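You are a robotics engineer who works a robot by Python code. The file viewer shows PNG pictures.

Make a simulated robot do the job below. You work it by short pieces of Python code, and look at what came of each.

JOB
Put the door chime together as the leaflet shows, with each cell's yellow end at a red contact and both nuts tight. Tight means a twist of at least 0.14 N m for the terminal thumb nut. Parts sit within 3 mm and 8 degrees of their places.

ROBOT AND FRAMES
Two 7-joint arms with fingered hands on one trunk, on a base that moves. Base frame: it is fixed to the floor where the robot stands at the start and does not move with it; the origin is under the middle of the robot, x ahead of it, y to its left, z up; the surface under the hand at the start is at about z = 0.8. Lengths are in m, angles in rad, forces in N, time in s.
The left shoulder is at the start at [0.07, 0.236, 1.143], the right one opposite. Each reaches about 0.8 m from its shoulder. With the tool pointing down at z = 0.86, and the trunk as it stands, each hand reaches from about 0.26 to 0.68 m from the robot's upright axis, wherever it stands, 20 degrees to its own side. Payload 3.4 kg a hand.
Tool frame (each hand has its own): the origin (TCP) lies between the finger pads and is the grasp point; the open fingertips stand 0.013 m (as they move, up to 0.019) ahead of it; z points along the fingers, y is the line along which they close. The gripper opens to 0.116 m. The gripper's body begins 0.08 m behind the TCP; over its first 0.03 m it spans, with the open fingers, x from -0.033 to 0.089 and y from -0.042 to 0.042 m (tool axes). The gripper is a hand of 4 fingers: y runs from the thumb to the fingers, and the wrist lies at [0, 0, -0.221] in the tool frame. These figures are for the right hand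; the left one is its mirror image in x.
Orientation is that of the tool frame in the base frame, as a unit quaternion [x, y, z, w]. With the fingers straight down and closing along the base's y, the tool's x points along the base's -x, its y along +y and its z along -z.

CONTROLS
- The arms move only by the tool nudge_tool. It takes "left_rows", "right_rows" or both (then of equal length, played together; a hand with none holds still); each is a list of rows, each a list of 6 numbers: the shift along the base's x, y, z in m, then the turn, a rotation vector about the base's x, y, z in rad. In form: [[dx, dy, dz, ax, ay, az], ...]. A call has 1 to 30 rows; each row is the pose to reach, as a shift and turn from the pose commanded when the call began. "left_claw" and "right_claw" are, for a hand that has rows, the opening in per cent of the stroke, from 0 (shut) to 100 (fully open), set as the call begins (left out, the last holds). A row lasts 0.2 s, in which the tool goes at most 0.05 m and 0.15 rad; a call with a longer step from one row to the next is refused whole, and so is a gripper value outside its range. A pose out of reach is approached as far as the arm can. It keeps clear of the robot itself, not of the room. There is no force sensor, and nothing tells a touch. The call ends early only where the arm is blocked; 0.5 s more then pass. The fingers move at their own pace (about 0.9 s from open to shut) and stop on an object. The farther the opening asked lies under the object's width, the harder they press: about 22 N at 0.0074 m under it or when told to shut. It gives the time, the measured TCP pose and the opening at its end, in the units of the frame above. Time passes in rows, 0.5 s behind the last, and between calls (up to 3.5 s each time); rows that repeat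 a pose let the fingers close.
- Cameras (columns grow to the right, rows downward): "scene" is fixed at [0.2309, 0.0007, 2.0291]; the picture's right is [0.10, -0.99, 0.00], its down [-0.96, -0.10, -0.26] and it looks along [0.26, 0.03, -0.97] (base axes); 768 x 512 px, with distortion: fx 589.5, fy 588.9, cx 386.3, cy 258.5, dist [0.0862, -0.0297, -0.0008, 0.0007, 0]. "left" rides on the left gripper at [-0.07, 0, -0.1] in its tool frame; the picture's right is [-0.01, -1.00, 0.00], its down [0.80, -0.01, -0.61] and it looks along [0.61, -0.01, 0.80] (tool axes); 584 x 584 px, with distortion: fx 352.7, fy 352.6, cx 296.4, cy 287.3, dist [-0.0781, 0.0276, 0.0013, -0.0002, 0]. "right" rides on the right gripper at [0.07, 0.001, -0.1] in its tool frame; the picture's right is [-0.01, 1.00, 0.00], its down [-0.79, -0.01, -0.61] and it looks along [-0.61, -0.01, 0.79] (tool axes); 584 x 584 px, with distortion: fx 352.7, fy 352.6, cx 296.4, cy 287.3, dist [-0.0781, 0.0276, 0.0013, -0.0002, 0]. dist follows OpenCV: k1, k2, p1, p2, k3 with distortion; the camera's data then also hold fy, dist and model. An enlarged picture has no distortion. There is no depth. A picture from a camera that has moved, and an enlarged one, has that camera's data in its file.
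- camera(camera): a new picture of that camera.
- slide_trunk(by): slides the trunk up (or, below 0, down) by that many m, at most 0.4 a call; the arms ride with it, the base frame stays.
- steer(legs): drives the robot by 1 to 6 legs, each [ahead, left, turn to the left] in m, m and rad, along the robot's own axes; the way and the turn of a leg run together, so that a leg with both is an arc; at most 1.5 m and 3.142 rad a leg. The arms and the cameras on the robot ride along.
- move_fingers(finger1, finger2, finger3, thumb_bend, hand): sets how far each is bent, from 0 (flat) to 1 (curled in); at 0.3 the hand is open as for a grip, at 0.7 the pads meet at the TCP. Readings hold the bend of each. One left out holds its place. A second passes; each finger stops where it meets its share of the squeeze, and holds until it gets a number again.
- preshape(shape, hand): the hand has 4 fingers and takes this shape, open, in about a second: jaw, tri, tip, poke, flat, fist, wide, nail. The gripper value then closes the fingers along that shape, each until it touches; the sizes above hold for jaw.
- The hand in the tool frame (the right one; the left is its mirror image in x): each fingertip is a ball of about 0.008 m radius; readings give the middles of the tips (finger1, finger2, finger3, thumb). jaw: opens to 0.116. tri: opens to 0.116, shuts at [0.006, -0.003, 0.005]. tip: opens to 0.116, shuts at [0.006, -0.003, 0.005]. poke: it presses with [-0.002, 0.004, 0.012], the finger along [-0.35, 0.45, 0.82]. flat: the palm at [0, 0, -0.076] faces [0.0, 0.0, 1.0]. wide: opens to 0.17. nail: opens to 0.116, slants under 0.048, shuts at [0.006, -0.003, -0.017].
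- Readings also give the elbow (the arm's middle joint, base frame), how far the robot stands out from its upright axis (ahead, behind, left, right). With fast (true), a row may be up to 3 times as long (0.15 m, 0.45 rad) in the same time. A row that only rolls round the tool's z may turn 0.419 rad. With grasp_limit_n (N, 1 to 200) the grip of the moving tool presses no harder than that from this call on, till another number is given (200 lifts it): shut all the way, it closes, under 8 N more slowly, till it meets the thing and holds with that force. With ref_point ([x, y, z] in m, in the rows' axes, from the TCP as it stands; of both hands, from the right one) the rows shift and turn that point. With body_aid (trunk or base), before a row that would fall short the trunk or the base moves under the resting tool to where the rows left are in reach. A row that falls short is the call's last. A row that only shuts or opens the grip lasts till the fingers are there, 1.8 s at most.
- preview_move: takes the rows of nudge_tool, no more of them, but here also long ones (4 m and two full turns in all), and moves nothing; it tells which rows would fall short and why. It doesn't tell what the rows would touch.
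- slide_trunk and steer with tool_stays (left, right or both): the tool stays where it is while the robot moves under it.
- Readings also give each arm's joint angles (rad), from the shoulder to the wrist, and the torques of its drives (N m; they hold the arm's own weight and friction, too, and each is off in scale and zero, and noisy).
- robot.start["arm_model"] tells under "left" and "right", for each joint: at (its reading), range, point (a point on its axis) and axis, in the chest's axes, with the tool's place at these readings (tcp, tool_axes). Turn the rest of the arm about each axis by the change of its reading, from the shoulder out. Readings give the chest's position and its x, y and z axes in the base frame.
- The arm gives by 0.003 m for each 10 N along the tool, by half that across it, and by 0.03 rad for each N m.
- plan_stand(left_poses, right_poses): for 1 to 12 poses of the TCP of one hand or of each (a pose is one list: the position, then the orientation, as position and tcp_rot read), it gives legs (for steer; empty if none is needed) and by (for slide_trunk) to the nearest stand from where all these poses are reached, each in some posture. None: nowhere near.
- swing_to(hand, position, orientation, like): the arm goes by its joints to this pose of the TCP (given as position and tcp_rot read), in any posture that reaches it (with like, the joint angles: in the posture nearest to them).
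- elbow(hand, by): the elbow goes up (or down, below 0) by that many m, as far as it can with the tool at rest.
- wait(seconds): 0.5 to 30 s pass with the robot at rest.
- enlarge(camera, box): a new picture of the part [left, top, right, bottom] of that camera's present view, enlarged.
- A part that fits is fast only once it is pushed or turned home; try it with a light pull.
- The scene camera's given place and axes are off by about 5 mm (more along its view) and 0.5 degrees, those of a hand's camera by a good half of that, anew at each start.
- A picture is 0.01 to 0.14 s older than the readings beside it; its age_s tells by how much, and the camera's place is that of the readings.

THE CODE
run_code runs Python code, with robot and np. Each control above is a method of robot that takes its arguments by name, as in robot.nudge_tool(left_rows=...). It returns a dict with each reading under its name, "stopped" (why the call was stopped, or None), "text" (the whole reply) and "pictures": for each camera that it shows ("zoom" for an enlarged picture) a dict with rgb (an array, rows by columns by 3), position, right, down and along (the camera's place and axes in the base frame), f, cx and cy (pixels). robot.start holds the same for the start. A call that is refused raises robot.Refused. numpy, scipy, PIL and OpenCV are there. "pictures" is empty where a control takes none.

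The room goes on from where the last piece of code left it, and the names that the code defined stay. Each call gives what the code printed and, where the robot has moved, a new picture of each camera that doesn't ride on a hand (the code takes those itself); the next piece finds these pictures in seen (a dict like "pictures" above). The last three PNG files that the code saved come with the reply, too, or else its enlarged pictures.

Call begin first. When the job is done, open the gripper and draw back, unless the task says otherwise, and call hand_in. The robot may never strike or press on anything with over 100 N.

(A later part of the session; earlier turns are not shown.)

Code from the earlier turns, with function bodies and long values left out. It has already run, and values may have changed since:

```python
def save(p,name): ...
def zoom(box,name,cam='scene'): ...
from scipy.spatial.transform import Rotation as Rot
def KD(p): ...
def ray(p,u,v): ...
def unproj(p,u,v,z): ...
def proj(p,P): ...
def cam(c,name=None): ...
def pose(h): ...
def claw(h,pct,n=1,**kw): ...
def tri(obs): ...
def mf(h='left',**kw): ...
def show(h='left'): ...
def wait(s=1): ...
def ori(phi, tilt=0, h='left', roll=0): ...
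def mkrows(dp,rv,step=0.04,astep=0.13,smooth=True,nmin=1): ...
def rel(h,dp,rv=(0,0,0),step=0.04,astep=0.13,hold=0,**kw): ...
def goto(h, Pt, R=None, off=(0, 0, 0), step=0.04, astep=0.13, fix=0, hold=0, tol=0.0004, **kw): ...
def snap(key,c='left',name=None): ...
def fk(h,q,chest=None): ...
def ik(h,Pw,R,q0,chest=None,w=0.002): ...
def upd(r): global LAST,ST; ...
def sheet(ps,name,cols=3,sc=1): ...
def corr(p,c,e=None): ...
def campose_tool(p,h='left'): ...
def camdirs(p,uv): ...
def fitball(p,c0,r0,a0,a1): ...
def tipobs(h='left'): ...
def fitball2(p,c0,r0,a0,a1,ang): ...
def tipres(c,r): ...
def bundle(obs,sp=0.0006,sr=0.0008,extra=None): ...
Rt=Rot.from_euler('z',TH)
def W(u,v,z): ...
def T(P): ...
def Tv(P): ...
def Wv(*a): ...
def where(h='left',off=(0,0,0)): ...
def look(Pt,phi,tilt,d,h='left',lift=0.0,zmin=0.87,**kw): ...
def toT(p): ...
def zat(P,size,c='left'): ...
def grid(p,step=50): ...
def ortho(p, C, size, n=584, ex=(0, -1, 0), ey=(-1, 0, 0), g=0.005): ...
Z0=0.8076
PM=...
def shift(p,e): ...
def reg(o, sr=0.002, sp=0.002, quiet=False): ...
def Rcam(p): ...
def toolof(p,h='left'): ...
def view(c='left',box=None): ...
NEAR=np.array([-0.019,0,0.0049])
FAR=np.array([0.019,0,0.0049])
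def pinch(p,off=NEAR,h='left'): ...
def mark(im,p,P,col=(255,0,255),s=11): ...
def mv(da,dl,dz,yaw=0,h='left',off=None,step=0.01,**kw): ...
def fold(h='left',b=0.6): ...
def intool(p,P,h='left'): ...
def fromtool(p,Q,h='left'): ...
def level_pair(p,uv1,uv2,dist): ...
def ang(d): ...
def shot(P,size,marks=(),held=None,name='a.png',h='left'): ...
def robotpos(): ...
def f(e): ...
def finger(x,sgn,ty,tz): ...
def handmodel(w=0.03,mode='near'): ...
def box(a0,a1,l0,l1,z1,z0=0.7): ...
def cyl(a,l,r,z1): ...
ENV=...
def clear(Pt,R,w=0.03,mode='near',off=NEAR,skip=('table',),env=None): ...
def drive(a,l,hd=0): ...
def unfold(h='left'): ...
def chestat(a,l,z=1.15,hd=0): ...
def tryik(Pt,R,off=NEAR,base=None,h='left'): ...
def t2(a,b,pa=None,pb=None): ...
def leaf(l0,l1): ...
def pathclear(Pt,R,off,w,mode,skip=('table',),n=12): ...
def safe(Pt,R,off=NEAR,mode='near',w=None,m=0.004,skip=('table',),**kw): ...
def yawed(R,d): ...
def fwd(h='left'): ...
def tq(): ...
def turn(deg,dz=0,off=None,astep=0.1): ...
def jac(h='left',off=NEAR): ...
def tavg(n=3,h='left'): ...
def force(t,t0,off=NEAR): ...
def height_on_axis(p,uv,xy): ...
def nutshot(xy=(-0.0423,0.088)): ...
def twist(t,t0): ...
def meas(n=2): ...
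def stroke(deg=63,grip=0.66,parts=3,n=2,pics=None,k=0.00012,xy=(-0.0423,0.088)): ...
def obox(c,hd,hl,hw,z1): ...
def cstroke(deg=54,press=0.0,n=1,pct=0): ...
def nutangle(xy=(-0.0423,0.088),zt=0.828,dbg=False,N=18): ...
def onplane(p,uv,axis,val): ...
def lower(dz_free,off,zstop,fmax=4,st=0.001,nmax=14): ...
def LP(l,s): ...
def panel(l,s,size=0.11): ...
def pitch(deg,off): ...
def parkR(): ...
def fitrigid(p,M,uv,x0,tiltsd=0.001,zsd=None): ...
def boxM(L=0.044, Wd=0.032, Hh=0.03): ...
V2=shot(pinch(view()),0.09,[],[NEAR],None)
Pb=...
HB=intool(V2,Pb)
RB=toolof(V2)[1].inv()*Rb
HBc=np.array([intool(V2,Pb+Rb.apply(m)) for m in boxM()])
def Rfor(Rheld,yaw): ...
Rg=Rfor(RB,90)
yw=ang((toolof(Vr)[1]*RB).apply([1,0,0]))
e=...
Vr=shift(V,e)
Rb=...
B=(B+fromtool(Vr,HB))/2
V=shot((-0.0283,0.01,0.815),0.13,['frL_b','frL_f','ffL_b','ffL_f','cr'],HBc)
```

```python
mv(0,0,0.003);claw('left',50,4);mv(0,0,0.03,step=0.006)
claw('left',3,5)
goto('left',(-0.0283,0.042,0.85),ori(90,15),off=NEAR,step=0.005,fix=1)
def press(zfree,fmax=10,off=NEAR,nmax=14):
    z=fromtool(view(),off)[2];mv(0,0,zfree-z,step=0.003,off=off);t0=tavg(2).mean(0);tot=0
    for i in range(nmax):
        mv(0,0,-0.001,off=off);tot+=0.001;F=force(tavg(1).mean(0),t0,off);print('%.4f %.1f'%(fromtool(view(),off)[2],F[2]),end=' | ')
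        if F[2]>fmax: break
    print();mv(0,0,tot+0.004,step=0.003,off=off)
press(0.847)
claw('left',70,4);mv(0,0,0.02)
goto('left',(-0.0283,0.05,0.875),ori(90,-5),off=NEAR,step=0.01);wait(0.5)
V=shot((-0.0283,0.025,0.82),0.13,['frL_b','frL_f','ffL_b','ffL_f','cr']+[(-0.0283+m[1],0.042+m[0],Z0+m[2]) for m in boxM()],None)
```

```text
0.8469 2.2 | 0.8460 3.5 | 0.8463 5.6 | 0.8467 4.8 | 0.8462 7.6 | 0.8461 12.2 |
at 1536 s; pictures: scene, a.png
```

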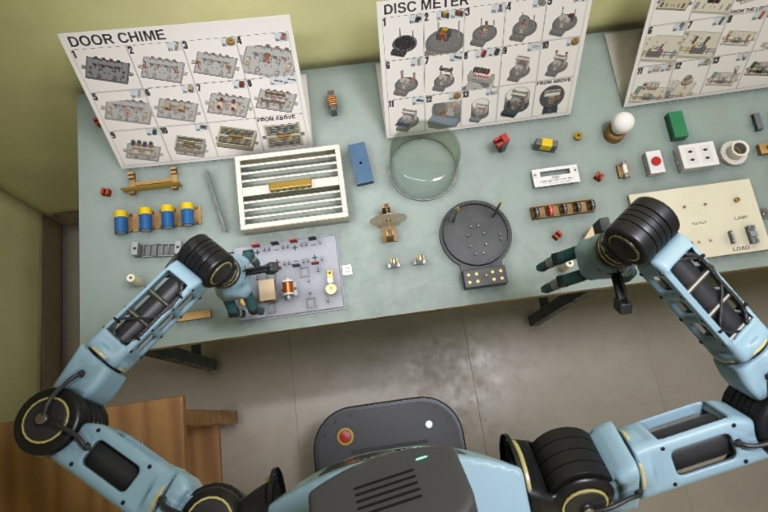

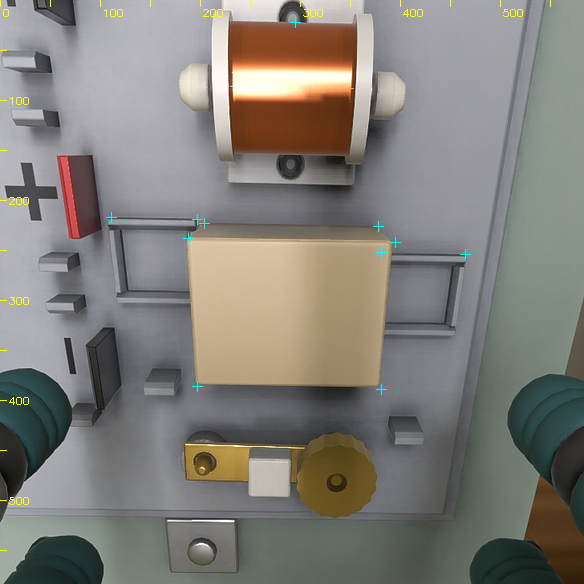

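```python
ENV['boxL']=box(-0.0505,-0.006,0.026,0.058,0.838)
ENV['spacer2']=cyl(-0.063,-0.58,0.009,0.853);ENV['wheels']=box(0.053,0.085,-0.676,-0.536,0.83)
ENV['red4']=cyl(0.0105,-0.582,0.011,0.818);ENV['red3']=cyl(0.133,-0.70,0.011,0.818)
goto('left',(-0.04,0.03,0.99),ori(49,10),off=NEAR);claw('left',50,4)
drive(-0.45,-0.76)
print(clear((-0.0112,-0.6492,0.8235),ori(49,25),0.057,'all')[:4])
print(safe((-0.0112,-0.6492,0.91),ori(49,25),NEAR,'all',step=0.03))
print(safe((-0.0112,-0.6492,0.85),ori(49,25),NEAR,'all',step=0.02));wait(0.5);where(off=NEAR)
V=shot((-0.0112,-0.6492,0.825),0.11,[],[NEAR])
```

```text
robot at [-0.4842 -0.1653] heading -0.1 chest z 1.1715 [0.523, 0.263, 0.496, 0.572]
robot at [-0.4561 -0.7465] heading 0.3 chest z 1.1706 [0.524, 0.263, 0.497, 0.571]
[(0.006, 'box2'), (0.0096, 'wheels'), (0.0127, 'nd'), (0.0222, 'red4')]
[(0.0635, 'spacer2'), (0.0735, 'box2')]
[(0.0166, 'box2'), (0.0311, 'wheels')]
left pt [-0.0114 -0.6501  0.8484] phi 48.8 tilt 25.0 roll -0.1 q [1.433, 0.452, -1.751, 1.876, 1.052, -1.677, 0.745] w 0.0574
held [[-0.011  -0.6504  0.8491]]
at 1546 s; pictures: scene, a.png
```

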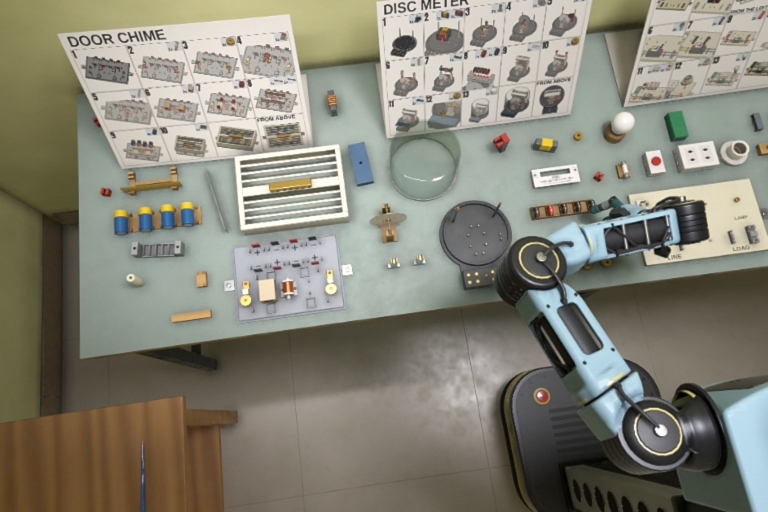

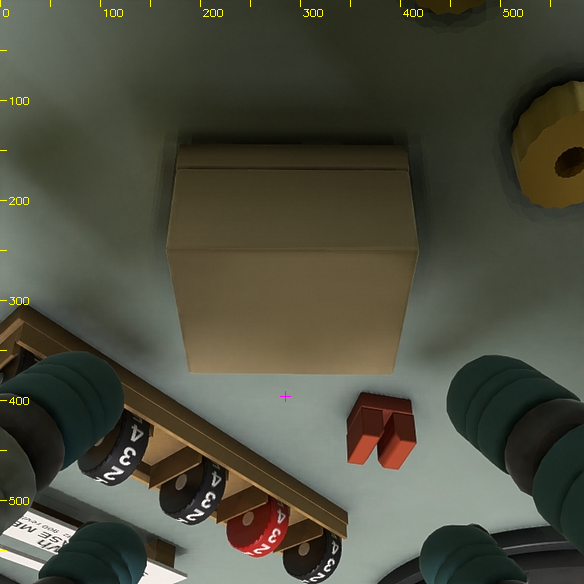

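```python
Pb,Rb=fitrigid(V,boxM(),[(179,144),(407,146),(166,249),(419,251),(188,373),(394,374)],(-0.011,-0.649,0.8,49))
d=np.r_[Pb[:2],0.8245]-pinch(V);print(d)
mv(d[0],d[1],0,yaw=ang(Rb.apply([1,0,0]))-ang(fwd()));mv(0,0,d[2],step=0.005)
claw('left',31,5);wait(0.5);show()
V1=shot(pinch(view()),0.09,[],[NEAR],None)
mv(0,0,0.04,step=0.006);mv(0,0,0.1,step=0.02);del ENV['box2']
drive(-0.48,-0.24)
Rg=pose('left')[1]
goto('left',(-0.03,-0.08,0.93),yawed(Rg,-70),off=NEAR,step=0.03)
goto('left',(-0.0283,-0.042,0.90),yawed(Rg,-90-ang(Tv(Rg.apply([1,0,0])))),off=NEAR,step=0.03);wait(0.5);where(off=NEAR)
V2=shot(pinch(view()),0.09,[],[NEAR],None)
sheet([V1['im'],V2['im']],'a.png',2)
```

```text
fit [-0.0112 -0.6489  0.7993] yaw 49.3 tilt [0. 0.] res [ 1.  -0.7 -1.1 -0.9 -0.1 -0.3  0.2 -0.4  1.4  1.1 -1.5  1.6]
[-0.0002  0.0015 -0.0246]
tip 0.0383 [0.57, 0.62, 0.62, 0.55] [[-0.0189, 0.0262, 0.0039], [0.0185, 0.0207, 0.0028], [0.0186, -0.0198, 0.0032], [-0.0191, -0.0289, 0.0049]]
held [[-0.0083 -0.6472  0.826 ]]
robot at [-0.4561 -0.7464] heading 0.3 chest z 1.1665 [0.505, 0.263, 0.392, 0.573]
robot at [-0.472  -0.2412] heading -0.3 chest z 1.1665 [0.506, 0.263, 0.394, 0.572]
left pt [-0.0281 -0.0417  0.8986] phi -90.1 tilt 25.2 roll 0.0 q [1.574, 1.152, -1.737, 1.93, 1.854, -1.119, -2.456] w 0.0367
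held [[-0.0286 -0.0411  0.8998]]
at 1564 s; pictures: scene, a.png
```

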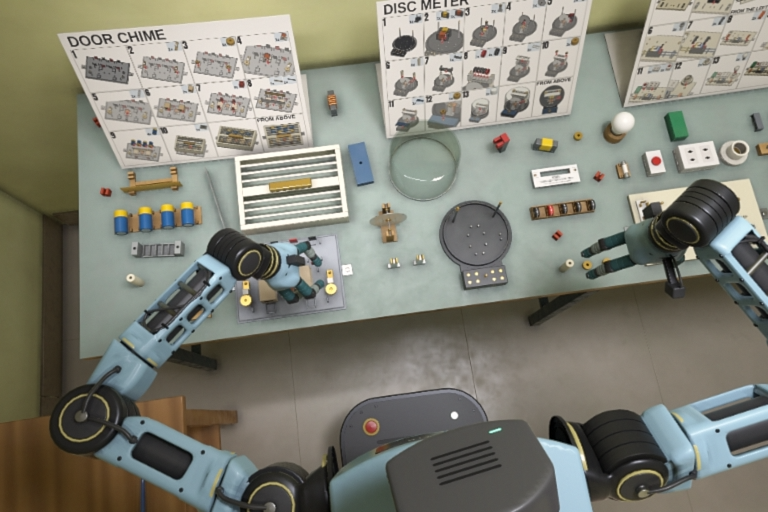

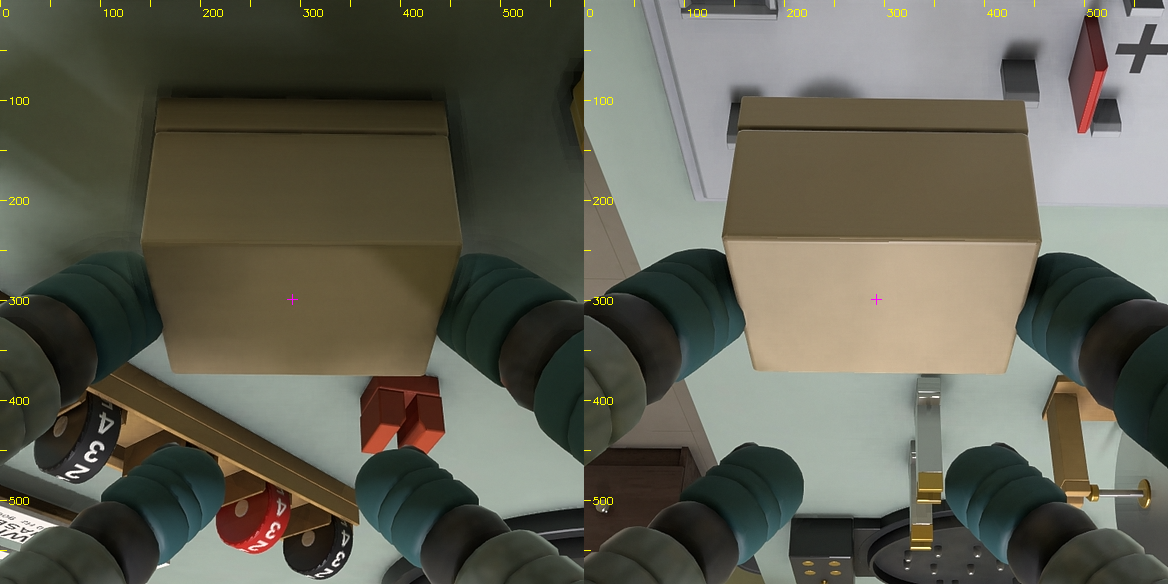

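```python
Pb,Rb=fitrigid(V2,boxM(),[(741,96),(1025,101),(722,237),(1041,242),(753,371),(1007,374)],(-0.028,-0.042,0.875,-90),tiltsd=0.02)
HB=intool(V2,Pb);RB=toolof(V2)[1].inv()*Rb
HBc=np.array([intool(V2,Pb+Rb.apply(m)) for m in boxM()]);Rg=Rfor(RB,-90)
for k in['frL_b','frL_f','ffL_b','ffL_f']: PM[k.replace('L','R')]=(PM[k][0],-PM[k][1],PM[k][2])
goto('left',(-0.0283,-0.042,0.845),Rg,off=HB,step=0.02,fix=1);wait(0.5)
V=shot((-0.0283,-0.03,0.82),0.13,['brf','brb','frR_b','frR_f','ffR_b','ffR_f'],HBc);print(fromtool(V,HB))
```

```text
fit [-0.0277 -0.0403  0.8737] yaw -89.7 tilt [ 0.4 -0.7] res [ 1.7 -0.4 -1.2 -1.4 -0.6  0.5  0.9 -0.1  1.   0.6 -1.9  1. ]
held [[-0.0501 -0.0264  0.8455]
 [-0.0061 -0.0262  0.8455]
 [-0.0501 -0.0262  0.8755]
 [-0.0061 -0.0261  0.8755]
 [-0.05   -0.0582  0.8756]
 [-0.006  -0.0581  0.8757]]
[-0.028  -0.0423  0.8456]
at 1566 s; pictures: scene, a.png
```

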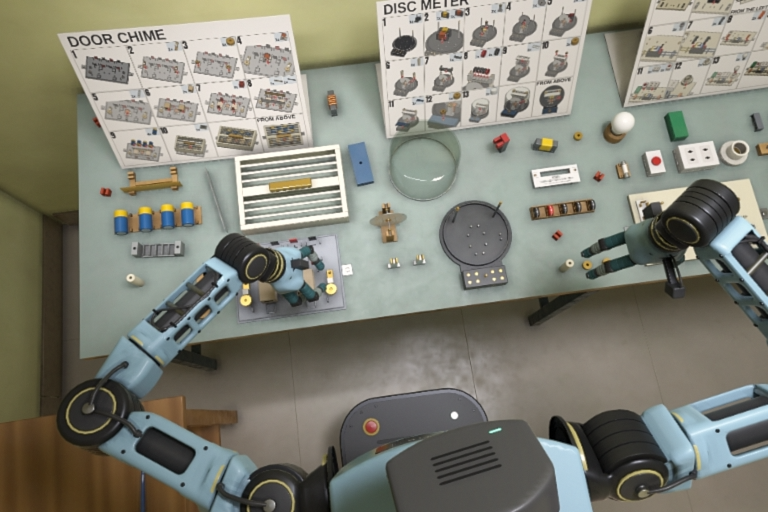

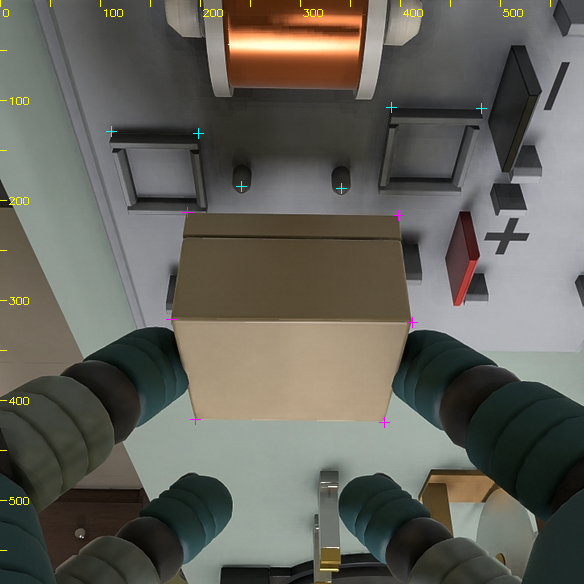

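```python
e=reg([(V,242,188,'brf'),(V,341,190,'brb'),(V,394,108,'frR_f'),(V,481,110,'frR_b'),(V,111,133,'ffR_f'),(V,198,135,'ffR_b'),(V,507,236,'P4')],sr=0.0015,sp=0.0015)
Vr=shift(V,e);B=fromtool(Vr,HB);yw=ang((toolof(Vr)[1]*RB).apply([1,0,0]));print(B,yw)
mv(-0.0283-B[0],-0.042-B[1],0,yaw=-90-yw,off=HB);mv(0,0,0.8165-B[2],step=0.005);wait(0.5)
b=fromtool(view(),HB)+e[:3];print(b);mv((-0.0283-b[0])*0.5,(-0.042-b[1])*0.5,0,off=HB)
lower(-0.0015,HB,0.8055,fmax=7,nmax=12)
V=shot((-0.0283,-0.01,0.815),0.13,['frR_b','frR_f','ffR_b','ffR_f','cl'],HBc)
```

```text
reg [-0.0002  0.0001 -0.0006 -0.0005 -0.001  -0.0003] res mm [-0.13  0.04  0.19 -0.07 -0.59  0.06  0.27 -0.08  0.07  0.01  0.2  -0.14  0.01  0.22]
[-0.0282 -0.0422  0.845 ] -89.79298530680116
[-0.0285 -0.042   0.8153]
0.8143 F [-0.1  0.2  0.5] | 0.8135 F [-0.1 -0.1  0. ] | 0.8111 F [ 0. -0.  0.] | 0.8099 F [ 0.1 -0.2 -0.2] | 0.8093 F [-0.3  0.2  0.6] | 0.8088 F [ 0.1  0.  -0.1] | 0.8077 F [-0.1  0.2  0.6] | 0.8061 F [-0.1  0.2  1.1] | 0.8060 F [0.2 0.3 1.6] | 0.8069 F [-0.1 -1.3  3.3] | 0.8051 F [ 0.1 -1.4  3.5] | 
held [[-0.0508 -0.0261  0.805 ]
 [-0.0068 -0.0259  0.8052]
 [-0.0509 -0.0261  0.835 ]
 [-0.0069 -0.0258  0.8352]
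 [-0.0507 -0.0581  0.8351]
 [-0.0067 -0.0578  0.8352]]
at 1586 s; pictures: scene, a.png
```

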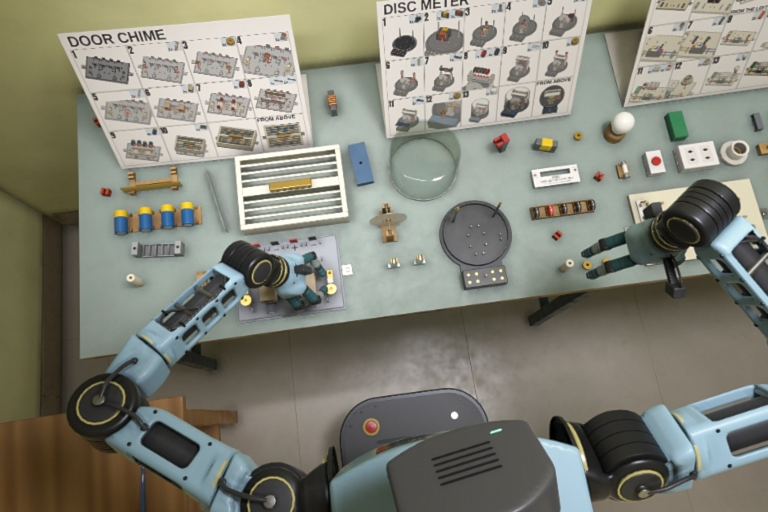

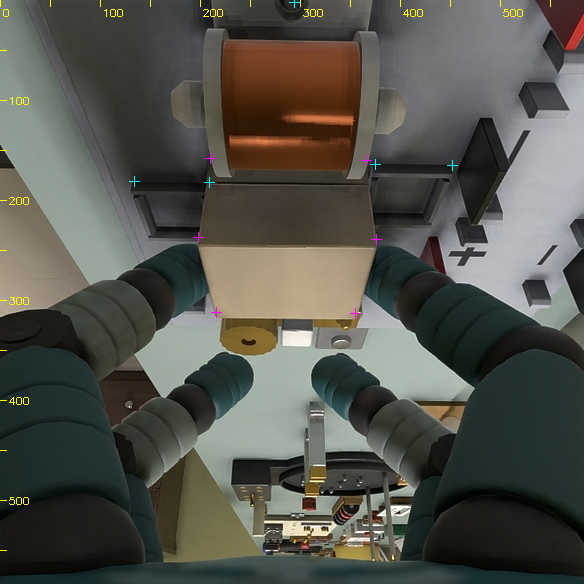

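```python
mv(0,0,0.002);claw('left',50,4);mv(0,0,0.03,step=0.006)
claw('left',3,5)
goto('left',(-0.0283,-0.042,0.852),ori(-90,15),off=NEAR,step=0.005,fix=1)
press(0.849)
ENV['boxR']=box(-0.0505,-0.006,-0.058,-0.026,0.838)
mv(0,0,0.02);claw('left',70,4)
goto('left',(-0.0283,-0.075,0.88),ori(-90,-10),off=NEAR,step=0.01);wait(0.5)
V=shot((-0.0283,-0.035,0.82),0.13,['frR_b','frR_f','ffR_b','ffR_f','cr']+[(-0.0283+m[1],-0.042+m[0],Z0+m[2]) for m in boxM()],None,None)
Vf=zat((-0.0625,-0.042,0.81),0.035);Vb=zat((0.006,-0.035,0.81),0.035)
sheet([V['im'],ortho(Vf,(-0.0625,-0.042,Z0),0.03),ortho(Vb,(0.006,-0.035,Z0),0.03)],'a.png');print(V['position'])
```

```text
0.8491 0.2 | 0.8488 1.3 | 0.8472 0.3 | 0.8468 4.0 | 0.8464 5.7 | 0.8465 8.1 | 0.8475 10.3 | 
[-0.0288 -0.0438  0.9994]
at 1609 s; pictures: scene, a.png
```

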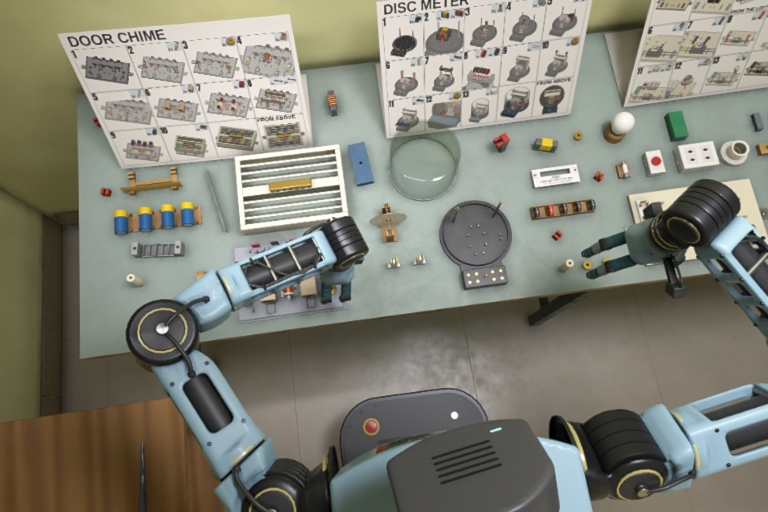

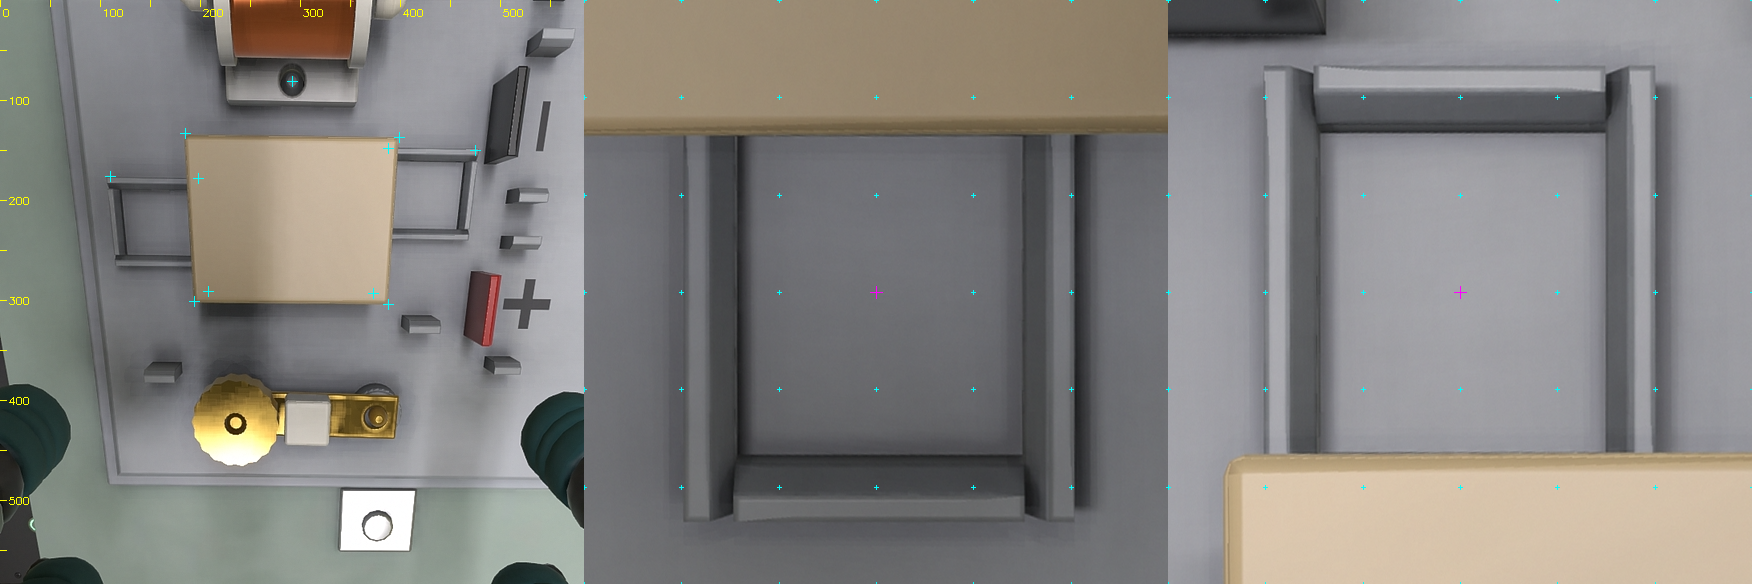

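```python
goto('left',(-0.04,-0.05,0.99),ori(0,0),off=NEAR);upd(robot.preshape(shape='jaw',hand='left'))
drive(-0.41,-0.76)
print(safe((0.06,-0.64,0.92),ori(0,-15),NEAR,'all'));wait(0.5)
A0=view();A1=zat((0.0105,-0.582,0.81),0.045);A2=zat((0.133,-0.70,0.81),0.045)
sheet([grid(A0),ortho(A1,(0.0105,-0.582,0.817),0.04),ortho(A2,(0.133,-0.70,0.817),0.04)],'a.png');print(A0['position'])
```

```text
robot at [-0.472  -0.2411] heading -0.3 chest z 1.1673 [0.498, 0.263, 0.5, 0.572]
robot at [-0.4095 -0.7773] heading 0.1 chest z 1.1669 [0.497, 0.263, 0.503, 0.571]
[(0.0625, 'rod1'), (0.1213, 'wheels')]
[ 0.038  -0.6395  1.0364]
at 1619 s; pictures: scene, a.png
```

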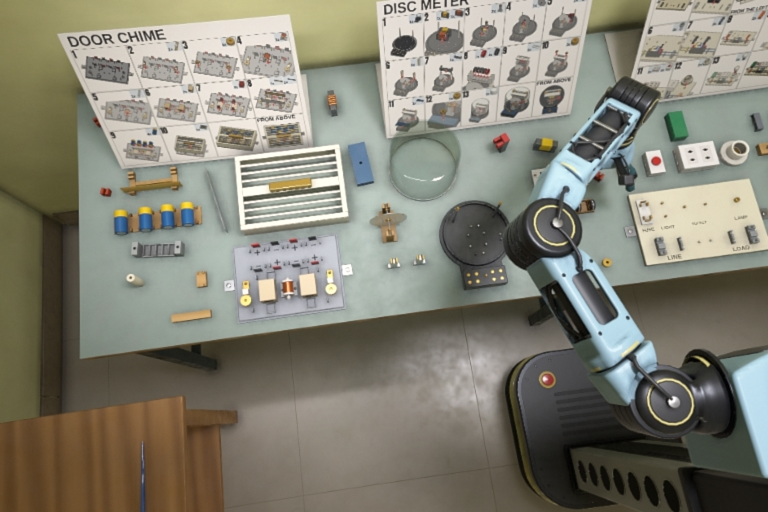

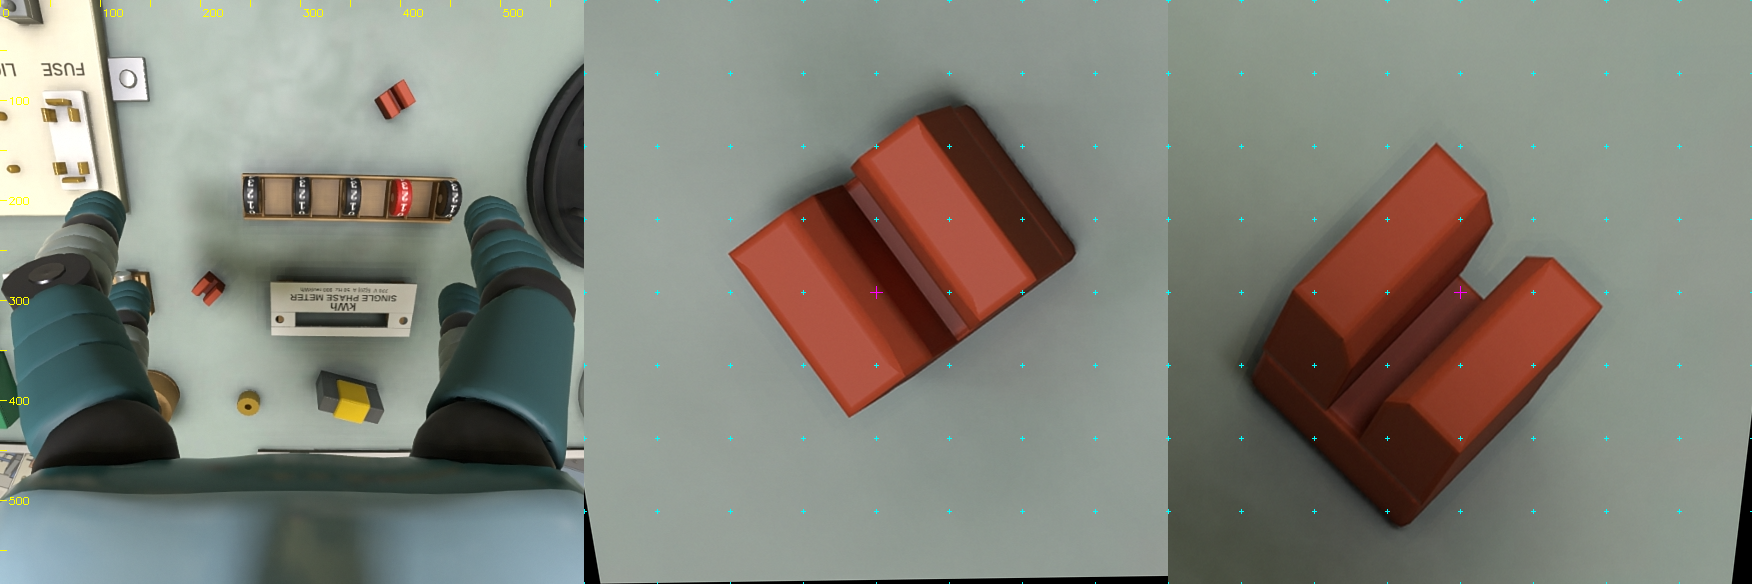

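```python
print([unproj(A0,*uv,0.81) for uv in[(242,174),(461,220),(271,282),(410,336),(152,273),(152,312),(527,180)]])
ENV['nameplate']=box(0.122,0.17,-0.657,-0.553,0.812);ENV['fuse']=box(0.118,0.158,-0.768,-0.743,0.822);ENV['meter']=cyl(0.04,-0.415,0.08,0.83)
ENV['nutc']=cyl(0.234,-0.675,0.01,0.811);ENV['yel']=box(0.2,0.25,-0.63,-0.565,0.835)
for nm,P,phis in[('red4',(0.0123,-0.5825),(-53.4,126.6)),('red3',(0.1326,-0.6992),(45.8,-134.2))]:
    for phi in phis:
        for off in(NEAR,FAR): print(nm,phi,'NEAR' if off is NEAR else 'FAR',clear((*P,0.8125),ori(phi,0),0.022,'all',off,skip=('table',nm))[:2])
PL={k:ENV[k] for k in('coil','boxL','boxR')}
for s,n in((1,'L'),(-1,'R')):
    lo,hi=sorted((s*0.063,s*0.066));PL['stopb'+n]=box(0.002,0.010,lo,hi,0.8215)
    lo,hi=sorted((s*0.076,s*0.079));PL['stopf'+n]=box(-0.0665,-0.0584,lo,hi,0.8215)
    PL['nut'+n]=cyl(-0.0423,s*0.088,0.0113,0.828);lo,hi=sorted((s*0.082,s*0.094));PL['link'+n]=box(-0.03,0.002,lo,hi,0.827)
for i,l in enumerate((0.06,0.02,-0.02,-0.06)):
    PL['cf%d'%i]=box(0.0195,0.0225,l-0.008,l+0.008,0.8276);PL['cb%d'%i]=box(0.0742,0.0772,l-0.008,l+0.008,0.8276)
    for s in(1,-1):
        lo,hi=sorted((l+s*0.0135,l+s*0.0165));PL['gf%d%d'%(i,s)]=box(0.026,0.033,lo,hi,0.8186);PL['gb%d%d'%(i,s)]=box(0.0634,0.0704,lo,hi,0.8186)
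PL['plate']=box(-0.084,0.084,-0.114,0.114,0.8076)
for P,phi,off in[((-0.0625,-0.042),0,FAR),((-0.0625,-0.042),180,NEAR),((0.006,-0.035),0,NEAR),((0.006,-0.035),180,FAR)]:
    print(P,phi,clear((*P,0.8201),ori(phi,0),0.018,'all',off,env=PL)[:5])
```

```text
[array([ 0.0556, -0.6727,  0.81  ]), array([ 0.0818, -0.5307,  0.81  ]), array([ 0.1273, -0.6556,  0.81  ]), array([ 0.169 , -0.5531,  0.81  ]), array([ 0.1216, -0.7379,  0.81  ]), array([ 0.1516, -0.7422,  0.81  ]), array([ 0.0549, -0.492 ,  0.81  ])]
red4 -53.4 NEAR [(-0.0117, 'wheels'), (0.0296, 'spacer2')]
red4 -53.4 FAR [(-0.0021, 'spacer2'), (0.0072, 'wheels')]
red4 126.6 NEAR [(-0.0021, 'spacer2'), (0.0072, 'wheels')]
red4 126.6 FAR [(-0.0117, 'wheels'), (0.0296, 'spacer2')]
red3 45.8 NEAR [(-0.0056, 'nameplate'), (0.0159, 'wheels')]
red3 45.8 FAR [(-0.0082, 'fuse'), (0.0159, 'wheels')]
red3 -134.2 NEAR [(-0.0082, 'fuse'), (0.0159, 'wheels')]
red3 -134.2 FAR [(-0.0056, 'nameplate'), (0.0159, 'wheels')]
(-0.0625, -0.042) 0 [(0.0021, 'coil'), (0.0044, 'boxR'), (0.0048, 'plate'), (0.006, 'stopfR'), (0.0105, 'nutR')]
(-0.0625, -0.042) 180 [(0.0021, 'coil'), (0.0044, 'boxR'), (0.0048, 'plate'), (0.006, 'stopfR'), (0.0105, 'nutR')]
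(0.006, -0.035) 0 [(0.0013, 'stopbR'), (0.0021, 'coil'), (0.004, 'boxR'), (0.0046, 'gf31'), (0.0048, 'plate')]
(0.006, -0.035) 180 [(0.0013, 'stopbR'), (0.0021, 'coil'), (0.004, 'boxR'), (0.0046, 'gf31'), (0.0048, 'plate')]
at 1619 s; pictures: none, as the robot has not moved
```

```python
p=view('left')
from PIL import Image
Image.fromarray(p['rgb']).save('a.png')
```

```text
at 1619 s; pictures: a.png
```

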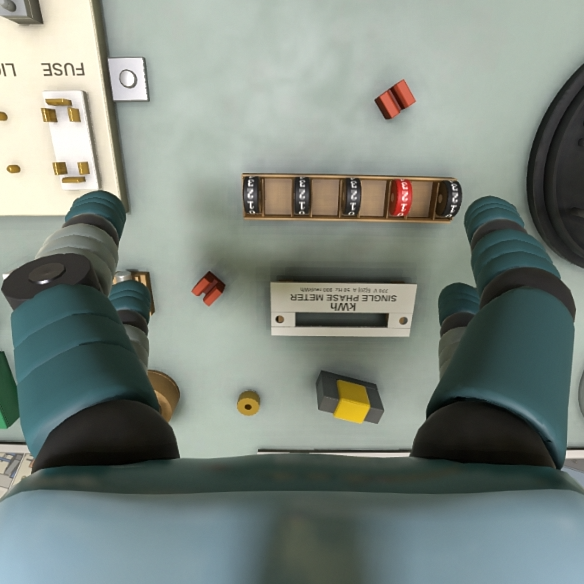

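```python
V4=shot((0.0123,-0.5825,0.81),0.05,name='a.png');V3=shot((0.1326,-0.6992,0.81),0.05,name='b.png')
where('left',NEAR);show()
im=ortho(view('left'),(0.07,-0.64,0.805),0.26,n=780,g=0.02);Image.fromarray(im).save('c.png')
```

```text
left pt [ 0.0598 -0.6398  0.917 ] phi 0.0 tilt -15.0 roll 0.2 q [1.644, 0.497, -1.787, 1.365, 1.869, -1.578, -0.737] w 0.1162
jaw 0.1162 [0.3, 0.3, 0.3, 0.28] [[-0.0188, 0.0657, 0.0055], [0.0186, 0.0662, 0.0056], [0.019, -0.0661, 0.0045], [-0.0181, -0.066, 0.0051]]
at 1619 s; pictures: a.png, b.png, c.png
```

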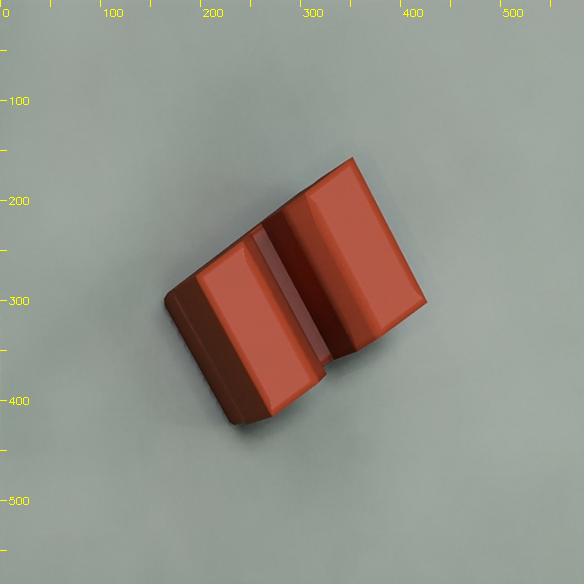

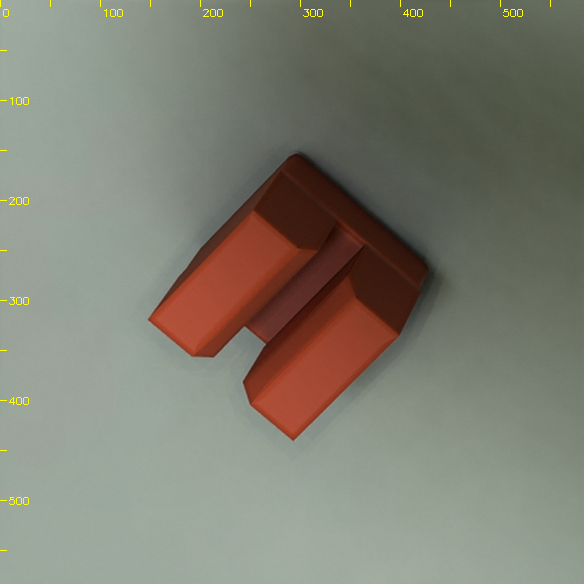

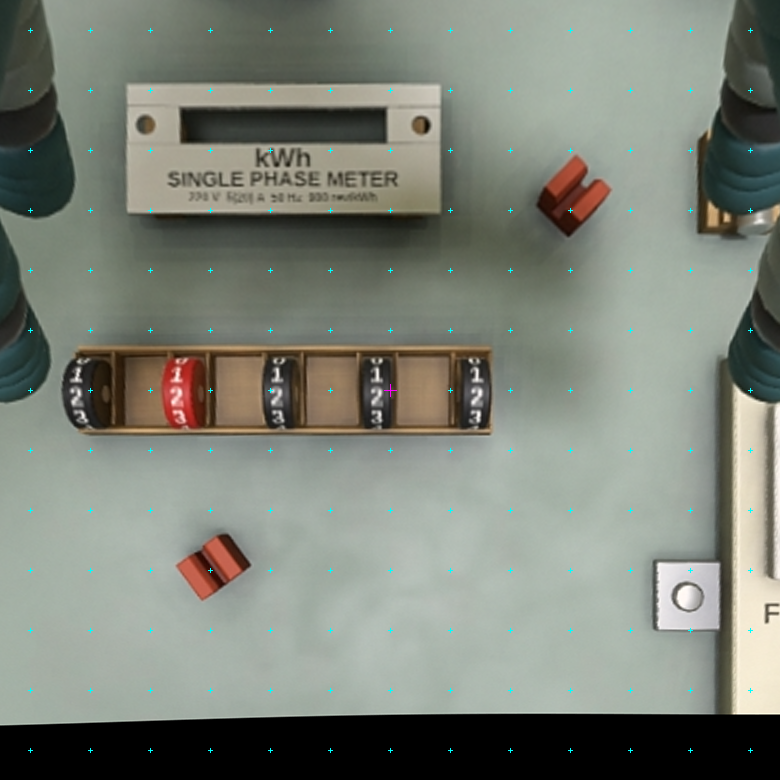

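```python
import itertools
A,B=np.meshgrid(np.arange(-0.12,0.3,0.002),np.arange(-0.85,-0.4,0.002))
Pp=np.c_[A.ravel(),B.ravel(),np.full(A.size,0.801)]
for k,f in ENV.items():
    d=f(Pp)
    if k!='table' and (d<=0).any():
        q=Pp[d<=0];zz=np.arange(0.8,0.95,0.001);cc=q.mean(0);top=zz[(f(np.c_[np.full(len(zz),cc[0]),np.full(len(zz),cc[1]),zz])<=0)].max() if (f(np.c_[np.full(len(zz),cc[0]),np.full(len(zz),cc[1]),zz])<=0).any() else None
        print(k,q.min(0)[:2],q.max(0)[:2],top)
p=view('scene');im=ortho(p,(0.05,-0.6,0.805),0.4,n=800,g=0.05);Image.fromarray(im).save('a.png')
robotpos()
```

```text
leafM [ 0.29 -0.69] [ 0.298 -0.402] 0.809
dome [ 0.182 -0.412] [ 0.268 -0.402] 0.9390000000000002
nd [-0.072 -0.64 ] [-0.054 -0.622] 0.811
ne [-0.072 -0.682] [-0.054 -0.664] 0.811
board [-0.08 -0.85] [ 0.078 -0.752] 0.8130000000000001
fusehold [-0.004 -0.8  ] [ 0.048 -0.766] 0.8340000000000001
tab [-0.018 -0.76 ] [ 0.006 -0.736] 0.804
spacer2 [-0.072 -0.588] [-0.056 -0.572] 0.8520000000000001
wheels [ 0.054 -0.676] [ 0.084 -0.538] 0.8290000000000001
meter [-0.038 -0.494] [ 0.118 -0.402] 0.8290000000000001
rod1 [ 0.082 -0.478] [ 0.096 -0.464] 0.9190000000000002
nameplate [ 0.122 -0.656] [ 0.168 -0.554] 0.812
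fuse [ 0.118 -0.768] [ 0.156 -0.744] 0.8210000000000001
switch [ 0.11  -0.848] [ 0.168 -0.802] 0.8340000000000001
bulb [ 0.196 -0.814] [ 0.264 -0.746] 0.9290000000000002
red4 [ 0.    -0.592] [ 0.02  -0.572] 0.8170000000000001
red3 [ 0.122 -0.71 ] [ 0.142 -0.69 ] 0.8170000000000001
nutc [ 0.226 -0.684] [ 0.242 -0.666] 0.811
yel [ 0.2  -0.63] [ 0.248 -0.566] 0.8340000000000001
robot at [-0.4095 -0.7773] heading 0.1 chest z 1.1668 [0.603, 0.263, 0.413, 0.573]
at 1619 s; pictures: a.png
```

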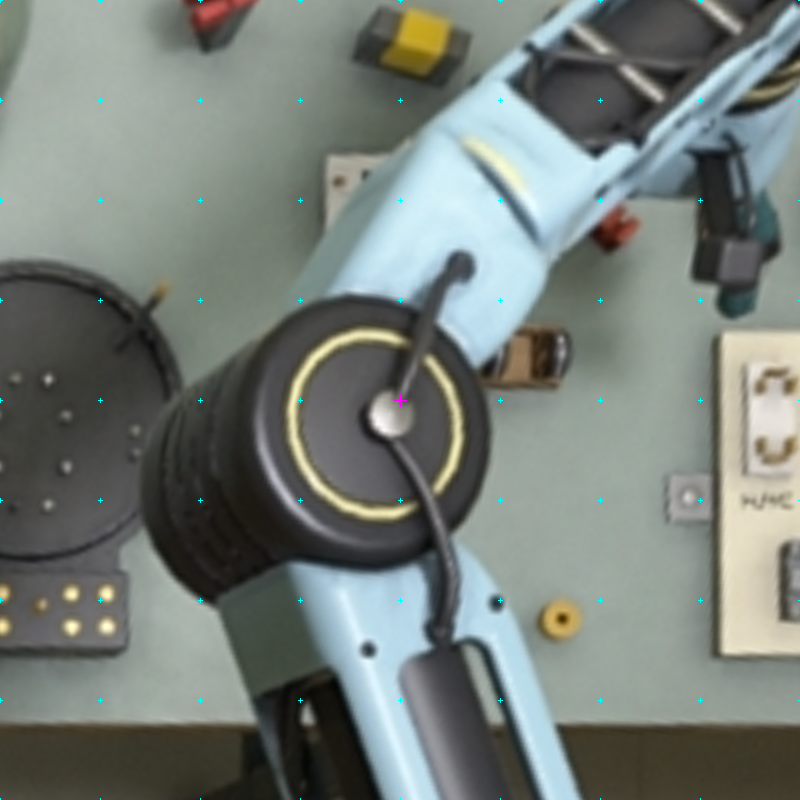

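```python
def mountM(H=0.017):
    # x along the slot, y across
    return {'t++':(0.007,0.008,H),'t+-':(0.007,-0.008,H),'t-+':(-0.007,0.008,H),'t--':(-0.007,-0.008,H),'b++':(0.007,0.008,0),'b+-':(0.007,-0.008,0),'b-+':(-0.007,0.008,0),'b--':(-0.007,-0.008,0)}
MM=mountM()
for V,uvs in ((V4,[(352,157),(427,302),(273,416),(196,275)]),(V3,[(253,211),(148,320),(293,440),(400,335)])):
    Q=np.array([unproj(V,u,v,0.817) for u,v in uvs]);print(Q.round(4),Q.mean(0),[round(float(np.linalg.norm(Q[i]-Q[(i+1)%4])),4) for i in range(4)],[round(float(np.degrees(np.arctan2(*(Q[(i+1)%4]-Q[i])[1::-1]))),1) for i in range(4)])
for nm,P,sl in (('red4',(0.0123,-0.5825),36.6),('red3',(0.1326,-0.6992),-44.2)):
    for ph in (sl-90,sl+90):
        for on,off in(('N',NEAR),('F',FAR)):
            for mode in ('all','near'):
                if mode=='near' and on=='F': continue
                out=[]
                for tl,ro in((0,0),(5,0),(-5,0),(10,0),(-10,0),(0,5),(0,-5)):
                    cl=clear((P[0],P[1],0.8125),ori(ph,tl,roll=ro),0.024,mode,off,skip=('table',nm))[0];out.append('%d/%d:%.1f %s'%(tl,ro,cl[0]*1000,cl[1]))
                print(nm,round(ph),on,mode,' | '.join(out))
```

```text
[[ 0.002  -0.5801  0.817 ]
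 [ 0.0132 -0.5718  0.817 ]
 [ 0.0226 -0.5846  0.817 ]
 [ 0.0113 -0.5929  0.817 ]] [ 0.0123 -0.5824  0.817 ] [0.0139, 0.0159, 0.014, 0.0159] [36.5, -53.6, -143.8, 126.1]
[[ 0.1221 -0.7     0.817 ]
 [ 0.1321 -0.7097  0.817 ]
 [ 0.1432 -0.6984  0.817 ]
 [ 0.1332 -0.6885  0.817 ]] [ 0.1326 -0.6991  0.817 ] [0.014, 0.0159, 0.014, 0.016] [-44.3, 45.7, 135.3, -134.0]
red4 -53 N all 0/0:-11.7 wheels | 5/0:-9.5 wheels | -5/0:-13.1 wheels | 10/0:-8.7 wheels | -10/0:-14.1 wheels | 0/5:-9.3 wheels | 0/-5:-13.3 wheels
red4 -53 N near 0/0:6.6 wheels | 5/0:7.7 wheels | -5/0:4.3 wheels | 10/0:8.8 wheels | -10/0:0.3 wheels | 0/5:9.4 wheels | 0/-5:3.6 wheels
red4 -53 F all 0/0:-2.5 spacer2 | 5/0:-4.9 spacer2 | -5/0:1.2 spacer2 | 10/0:-5.8 spacer2 | -10/0:4.3 wheels | 0/5:-6.1 spacer2 | 0/-5:2.4 spacer2
red4 127 N all 0/0:-2.5 spacer2 | 5/0:1.2 spacer2 | -5/0:-4.9 spacer2 | 10/0:4.3 wheels | -10/0:-5.8 spacer2 | 0/5:2.4 spacer2 | 0/-5:-6.1 spacer2
red4 127 N near 0/0:3.8 spacer2 | 5/0:5.5 wheels | -5/0:2.7 spacer2 | 10/0:4.3 wheels | -10/0:2.2 spacer2 | 0/5:3.6 wheels | 0/-5:0.7 spacer2
red4 127 F all 0/0:-11.7 wheels | 5/0:-13.1 wheels | -5/0:-9.5 wheels | 10/0:-14.1 wheels | -10/0:-8.7 wheels | 0/5:-13.3 wheels | 0/-5:-9.3 wheels
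red3 -134 N all 0/0:-8.2 fuse | 5/0:-6.4 fuse | -5/0:-9.4 fuse | 10/0:-5.2 fuse | -10/0:-10.5 fuse | 0/5:-6.5 fuse | 0/-5:-9.4 fuse
red3 -134 N near 0/0:15.5 wheels | 5/0:17.0 fuse | -5/0:12.2 fuse | 10/0:18.0 fuse | -10/0:8.7 fuse | 0/5:12.5 wheels | 0/-5:13.6 fuse
red3 -134 F all 0/0:-6.2 nameplate | 5/0:-6.2 nameplate | -5/0:-3.6 nameplate | 10/0:-8.6 nameplate | -10/0:-0.4 nameplate | 0/5:-6.2 nameplate | 0/-5:-5.1 nameplate
red3 46 N all 0/0:-6.2 nameplate | 5/0:-3.6 nameplate | -5/0:-6.2 nameplate | 10/0:-0.4 nameplate | -10/0:-8.6 nameplate | 0/5:-5.1 nameplate | 0/-5:-6.2 nameplate
red3 46 N near 0/0:15.5 wheels | 5/0:13.9 wheels | -5/0:17.0 fuse | 10/0:12.3 wheels | -10/0:15.9 nameplate | 0/5:13.6 fuse | 0/-5:12.5 wheels
red3 46 F all 0/0:-8.2 fuse | 5/0:-9.4 fuse | -5/0:-6.4 fuse | 10/0:-10.5 fuse | -10/0:-5.2 fuse | 0/5:-9.4 fuse | 0/-5:-6.5 fuse
at 1619 s; pictures: none, as the robot has not moved
```

```python
fold(b=0.6)
R4=ori(-53.6,0)
print(safe((0.0123,-0.5824,0.90),R4));where('left',NEAR)
V=shot((0.0123,-0.5824,0.83),0.12)
```

```text
fingers 0.0309 [0.6, 0.99, 0.76, 0.6] [[-0.0185, 0.0232, 0.0051], [0.019, -0.0189, -0.0421], [0.0195, 0.0012, -0.0022], [-0.0182, -0.0231, 0.0051]]
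[(0.0609, 'spacer2'), (0.0657, 'wheels')]
left pt [ 0.0133 -0.5834  0.9039] phi -53.6 tilt -0.1 roll 0.0 q [1.648, 0.873, -1.773, 1.969, 1.559, -1.421, -1.415] w 0.0309
at 1628 s; pictures: scene, a.png
```

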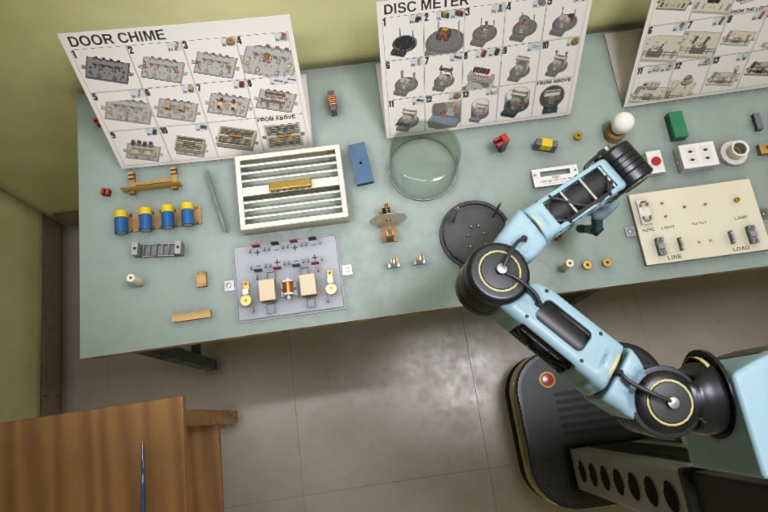

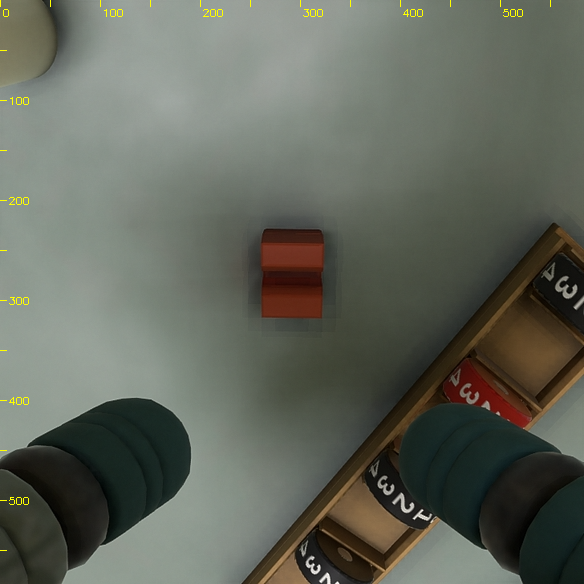

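```python
show();mf(finger3=0.87);wait(2);show()
p=view('left');Image.fromarray(p['rgb']).save('a.png')
```

```text
fingers 0.0309 [0.6, 1.0, 0.83, 0.6] [[-0.0185, 0.0232, 0.0051], [0.02, -0.0188, -0.0436], [0.0197, 0.0094, -0.0154], [-0.0182, -0.0231, 0.0051]]
fingers 0.0309 [0.6, 1.0, 0.83, 0.6] [[-0.0185, 0.0232, 0.0051], [0.02, -0.0188, -0.0436], [0.0197, 0.0094, -0.0154], [-0.0182, -0.0231, 0.0051]]
at 1631 s; pictures: scene, a.png
```

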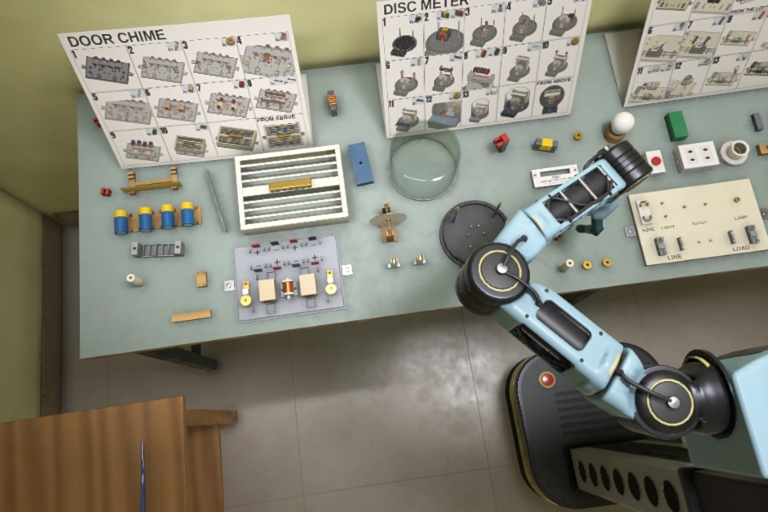

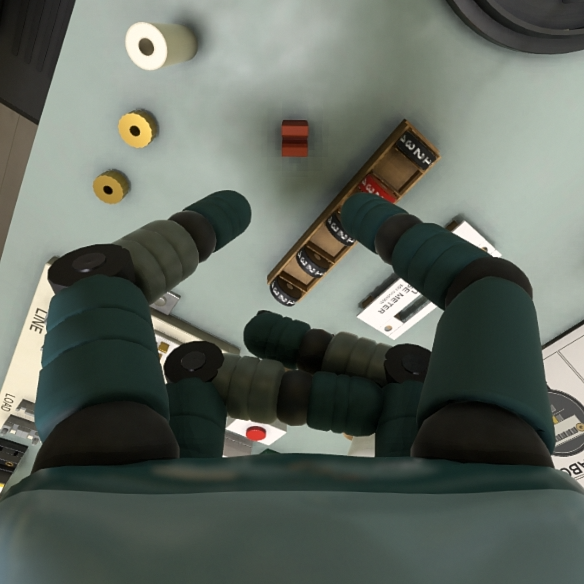

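```python
mf(finger1=0.625,thumb_bend=0.625);wait(1);show()
print(safe((0.0123,-0.5824,0.835),R4,step=0.02,fix=1));where('left',NEAR)
def mpts(P,sl,H=0.017):
    return Rot.from_euler('z',np.radians(sl)).apply(np.array(list(mountM(H).values())))+P
V=shot((0.0123,-0.5824,0.82),0.06,marks=mpts((0.0123,-0.5824,0.8),36.4));print(pinch(V))
```

```text
fingers 0.0248 [0.62, 1.0, 0.83, 0.62] [[-0.0192, 0.0207, 0.0047], [0.02, -0.0188, -0.0436], [0.0197, 0.0094, -0.0154], [-0.0176, -0.02, 0.0049]]
[(0.011, 'red4'), (0.0166, 'wheels')]
left pt [ 0.0113 -0.5851  0.834 ] phi -53.6 tilt 0.0 roll -0.3 q [1.511, 0.838, -1.834, 1.918, 1.419, -1.297, -1.4] w 0.0247
[ 0.011  -0.5849  0.8334]
at 1635 s; pictures: scene, a.png
```

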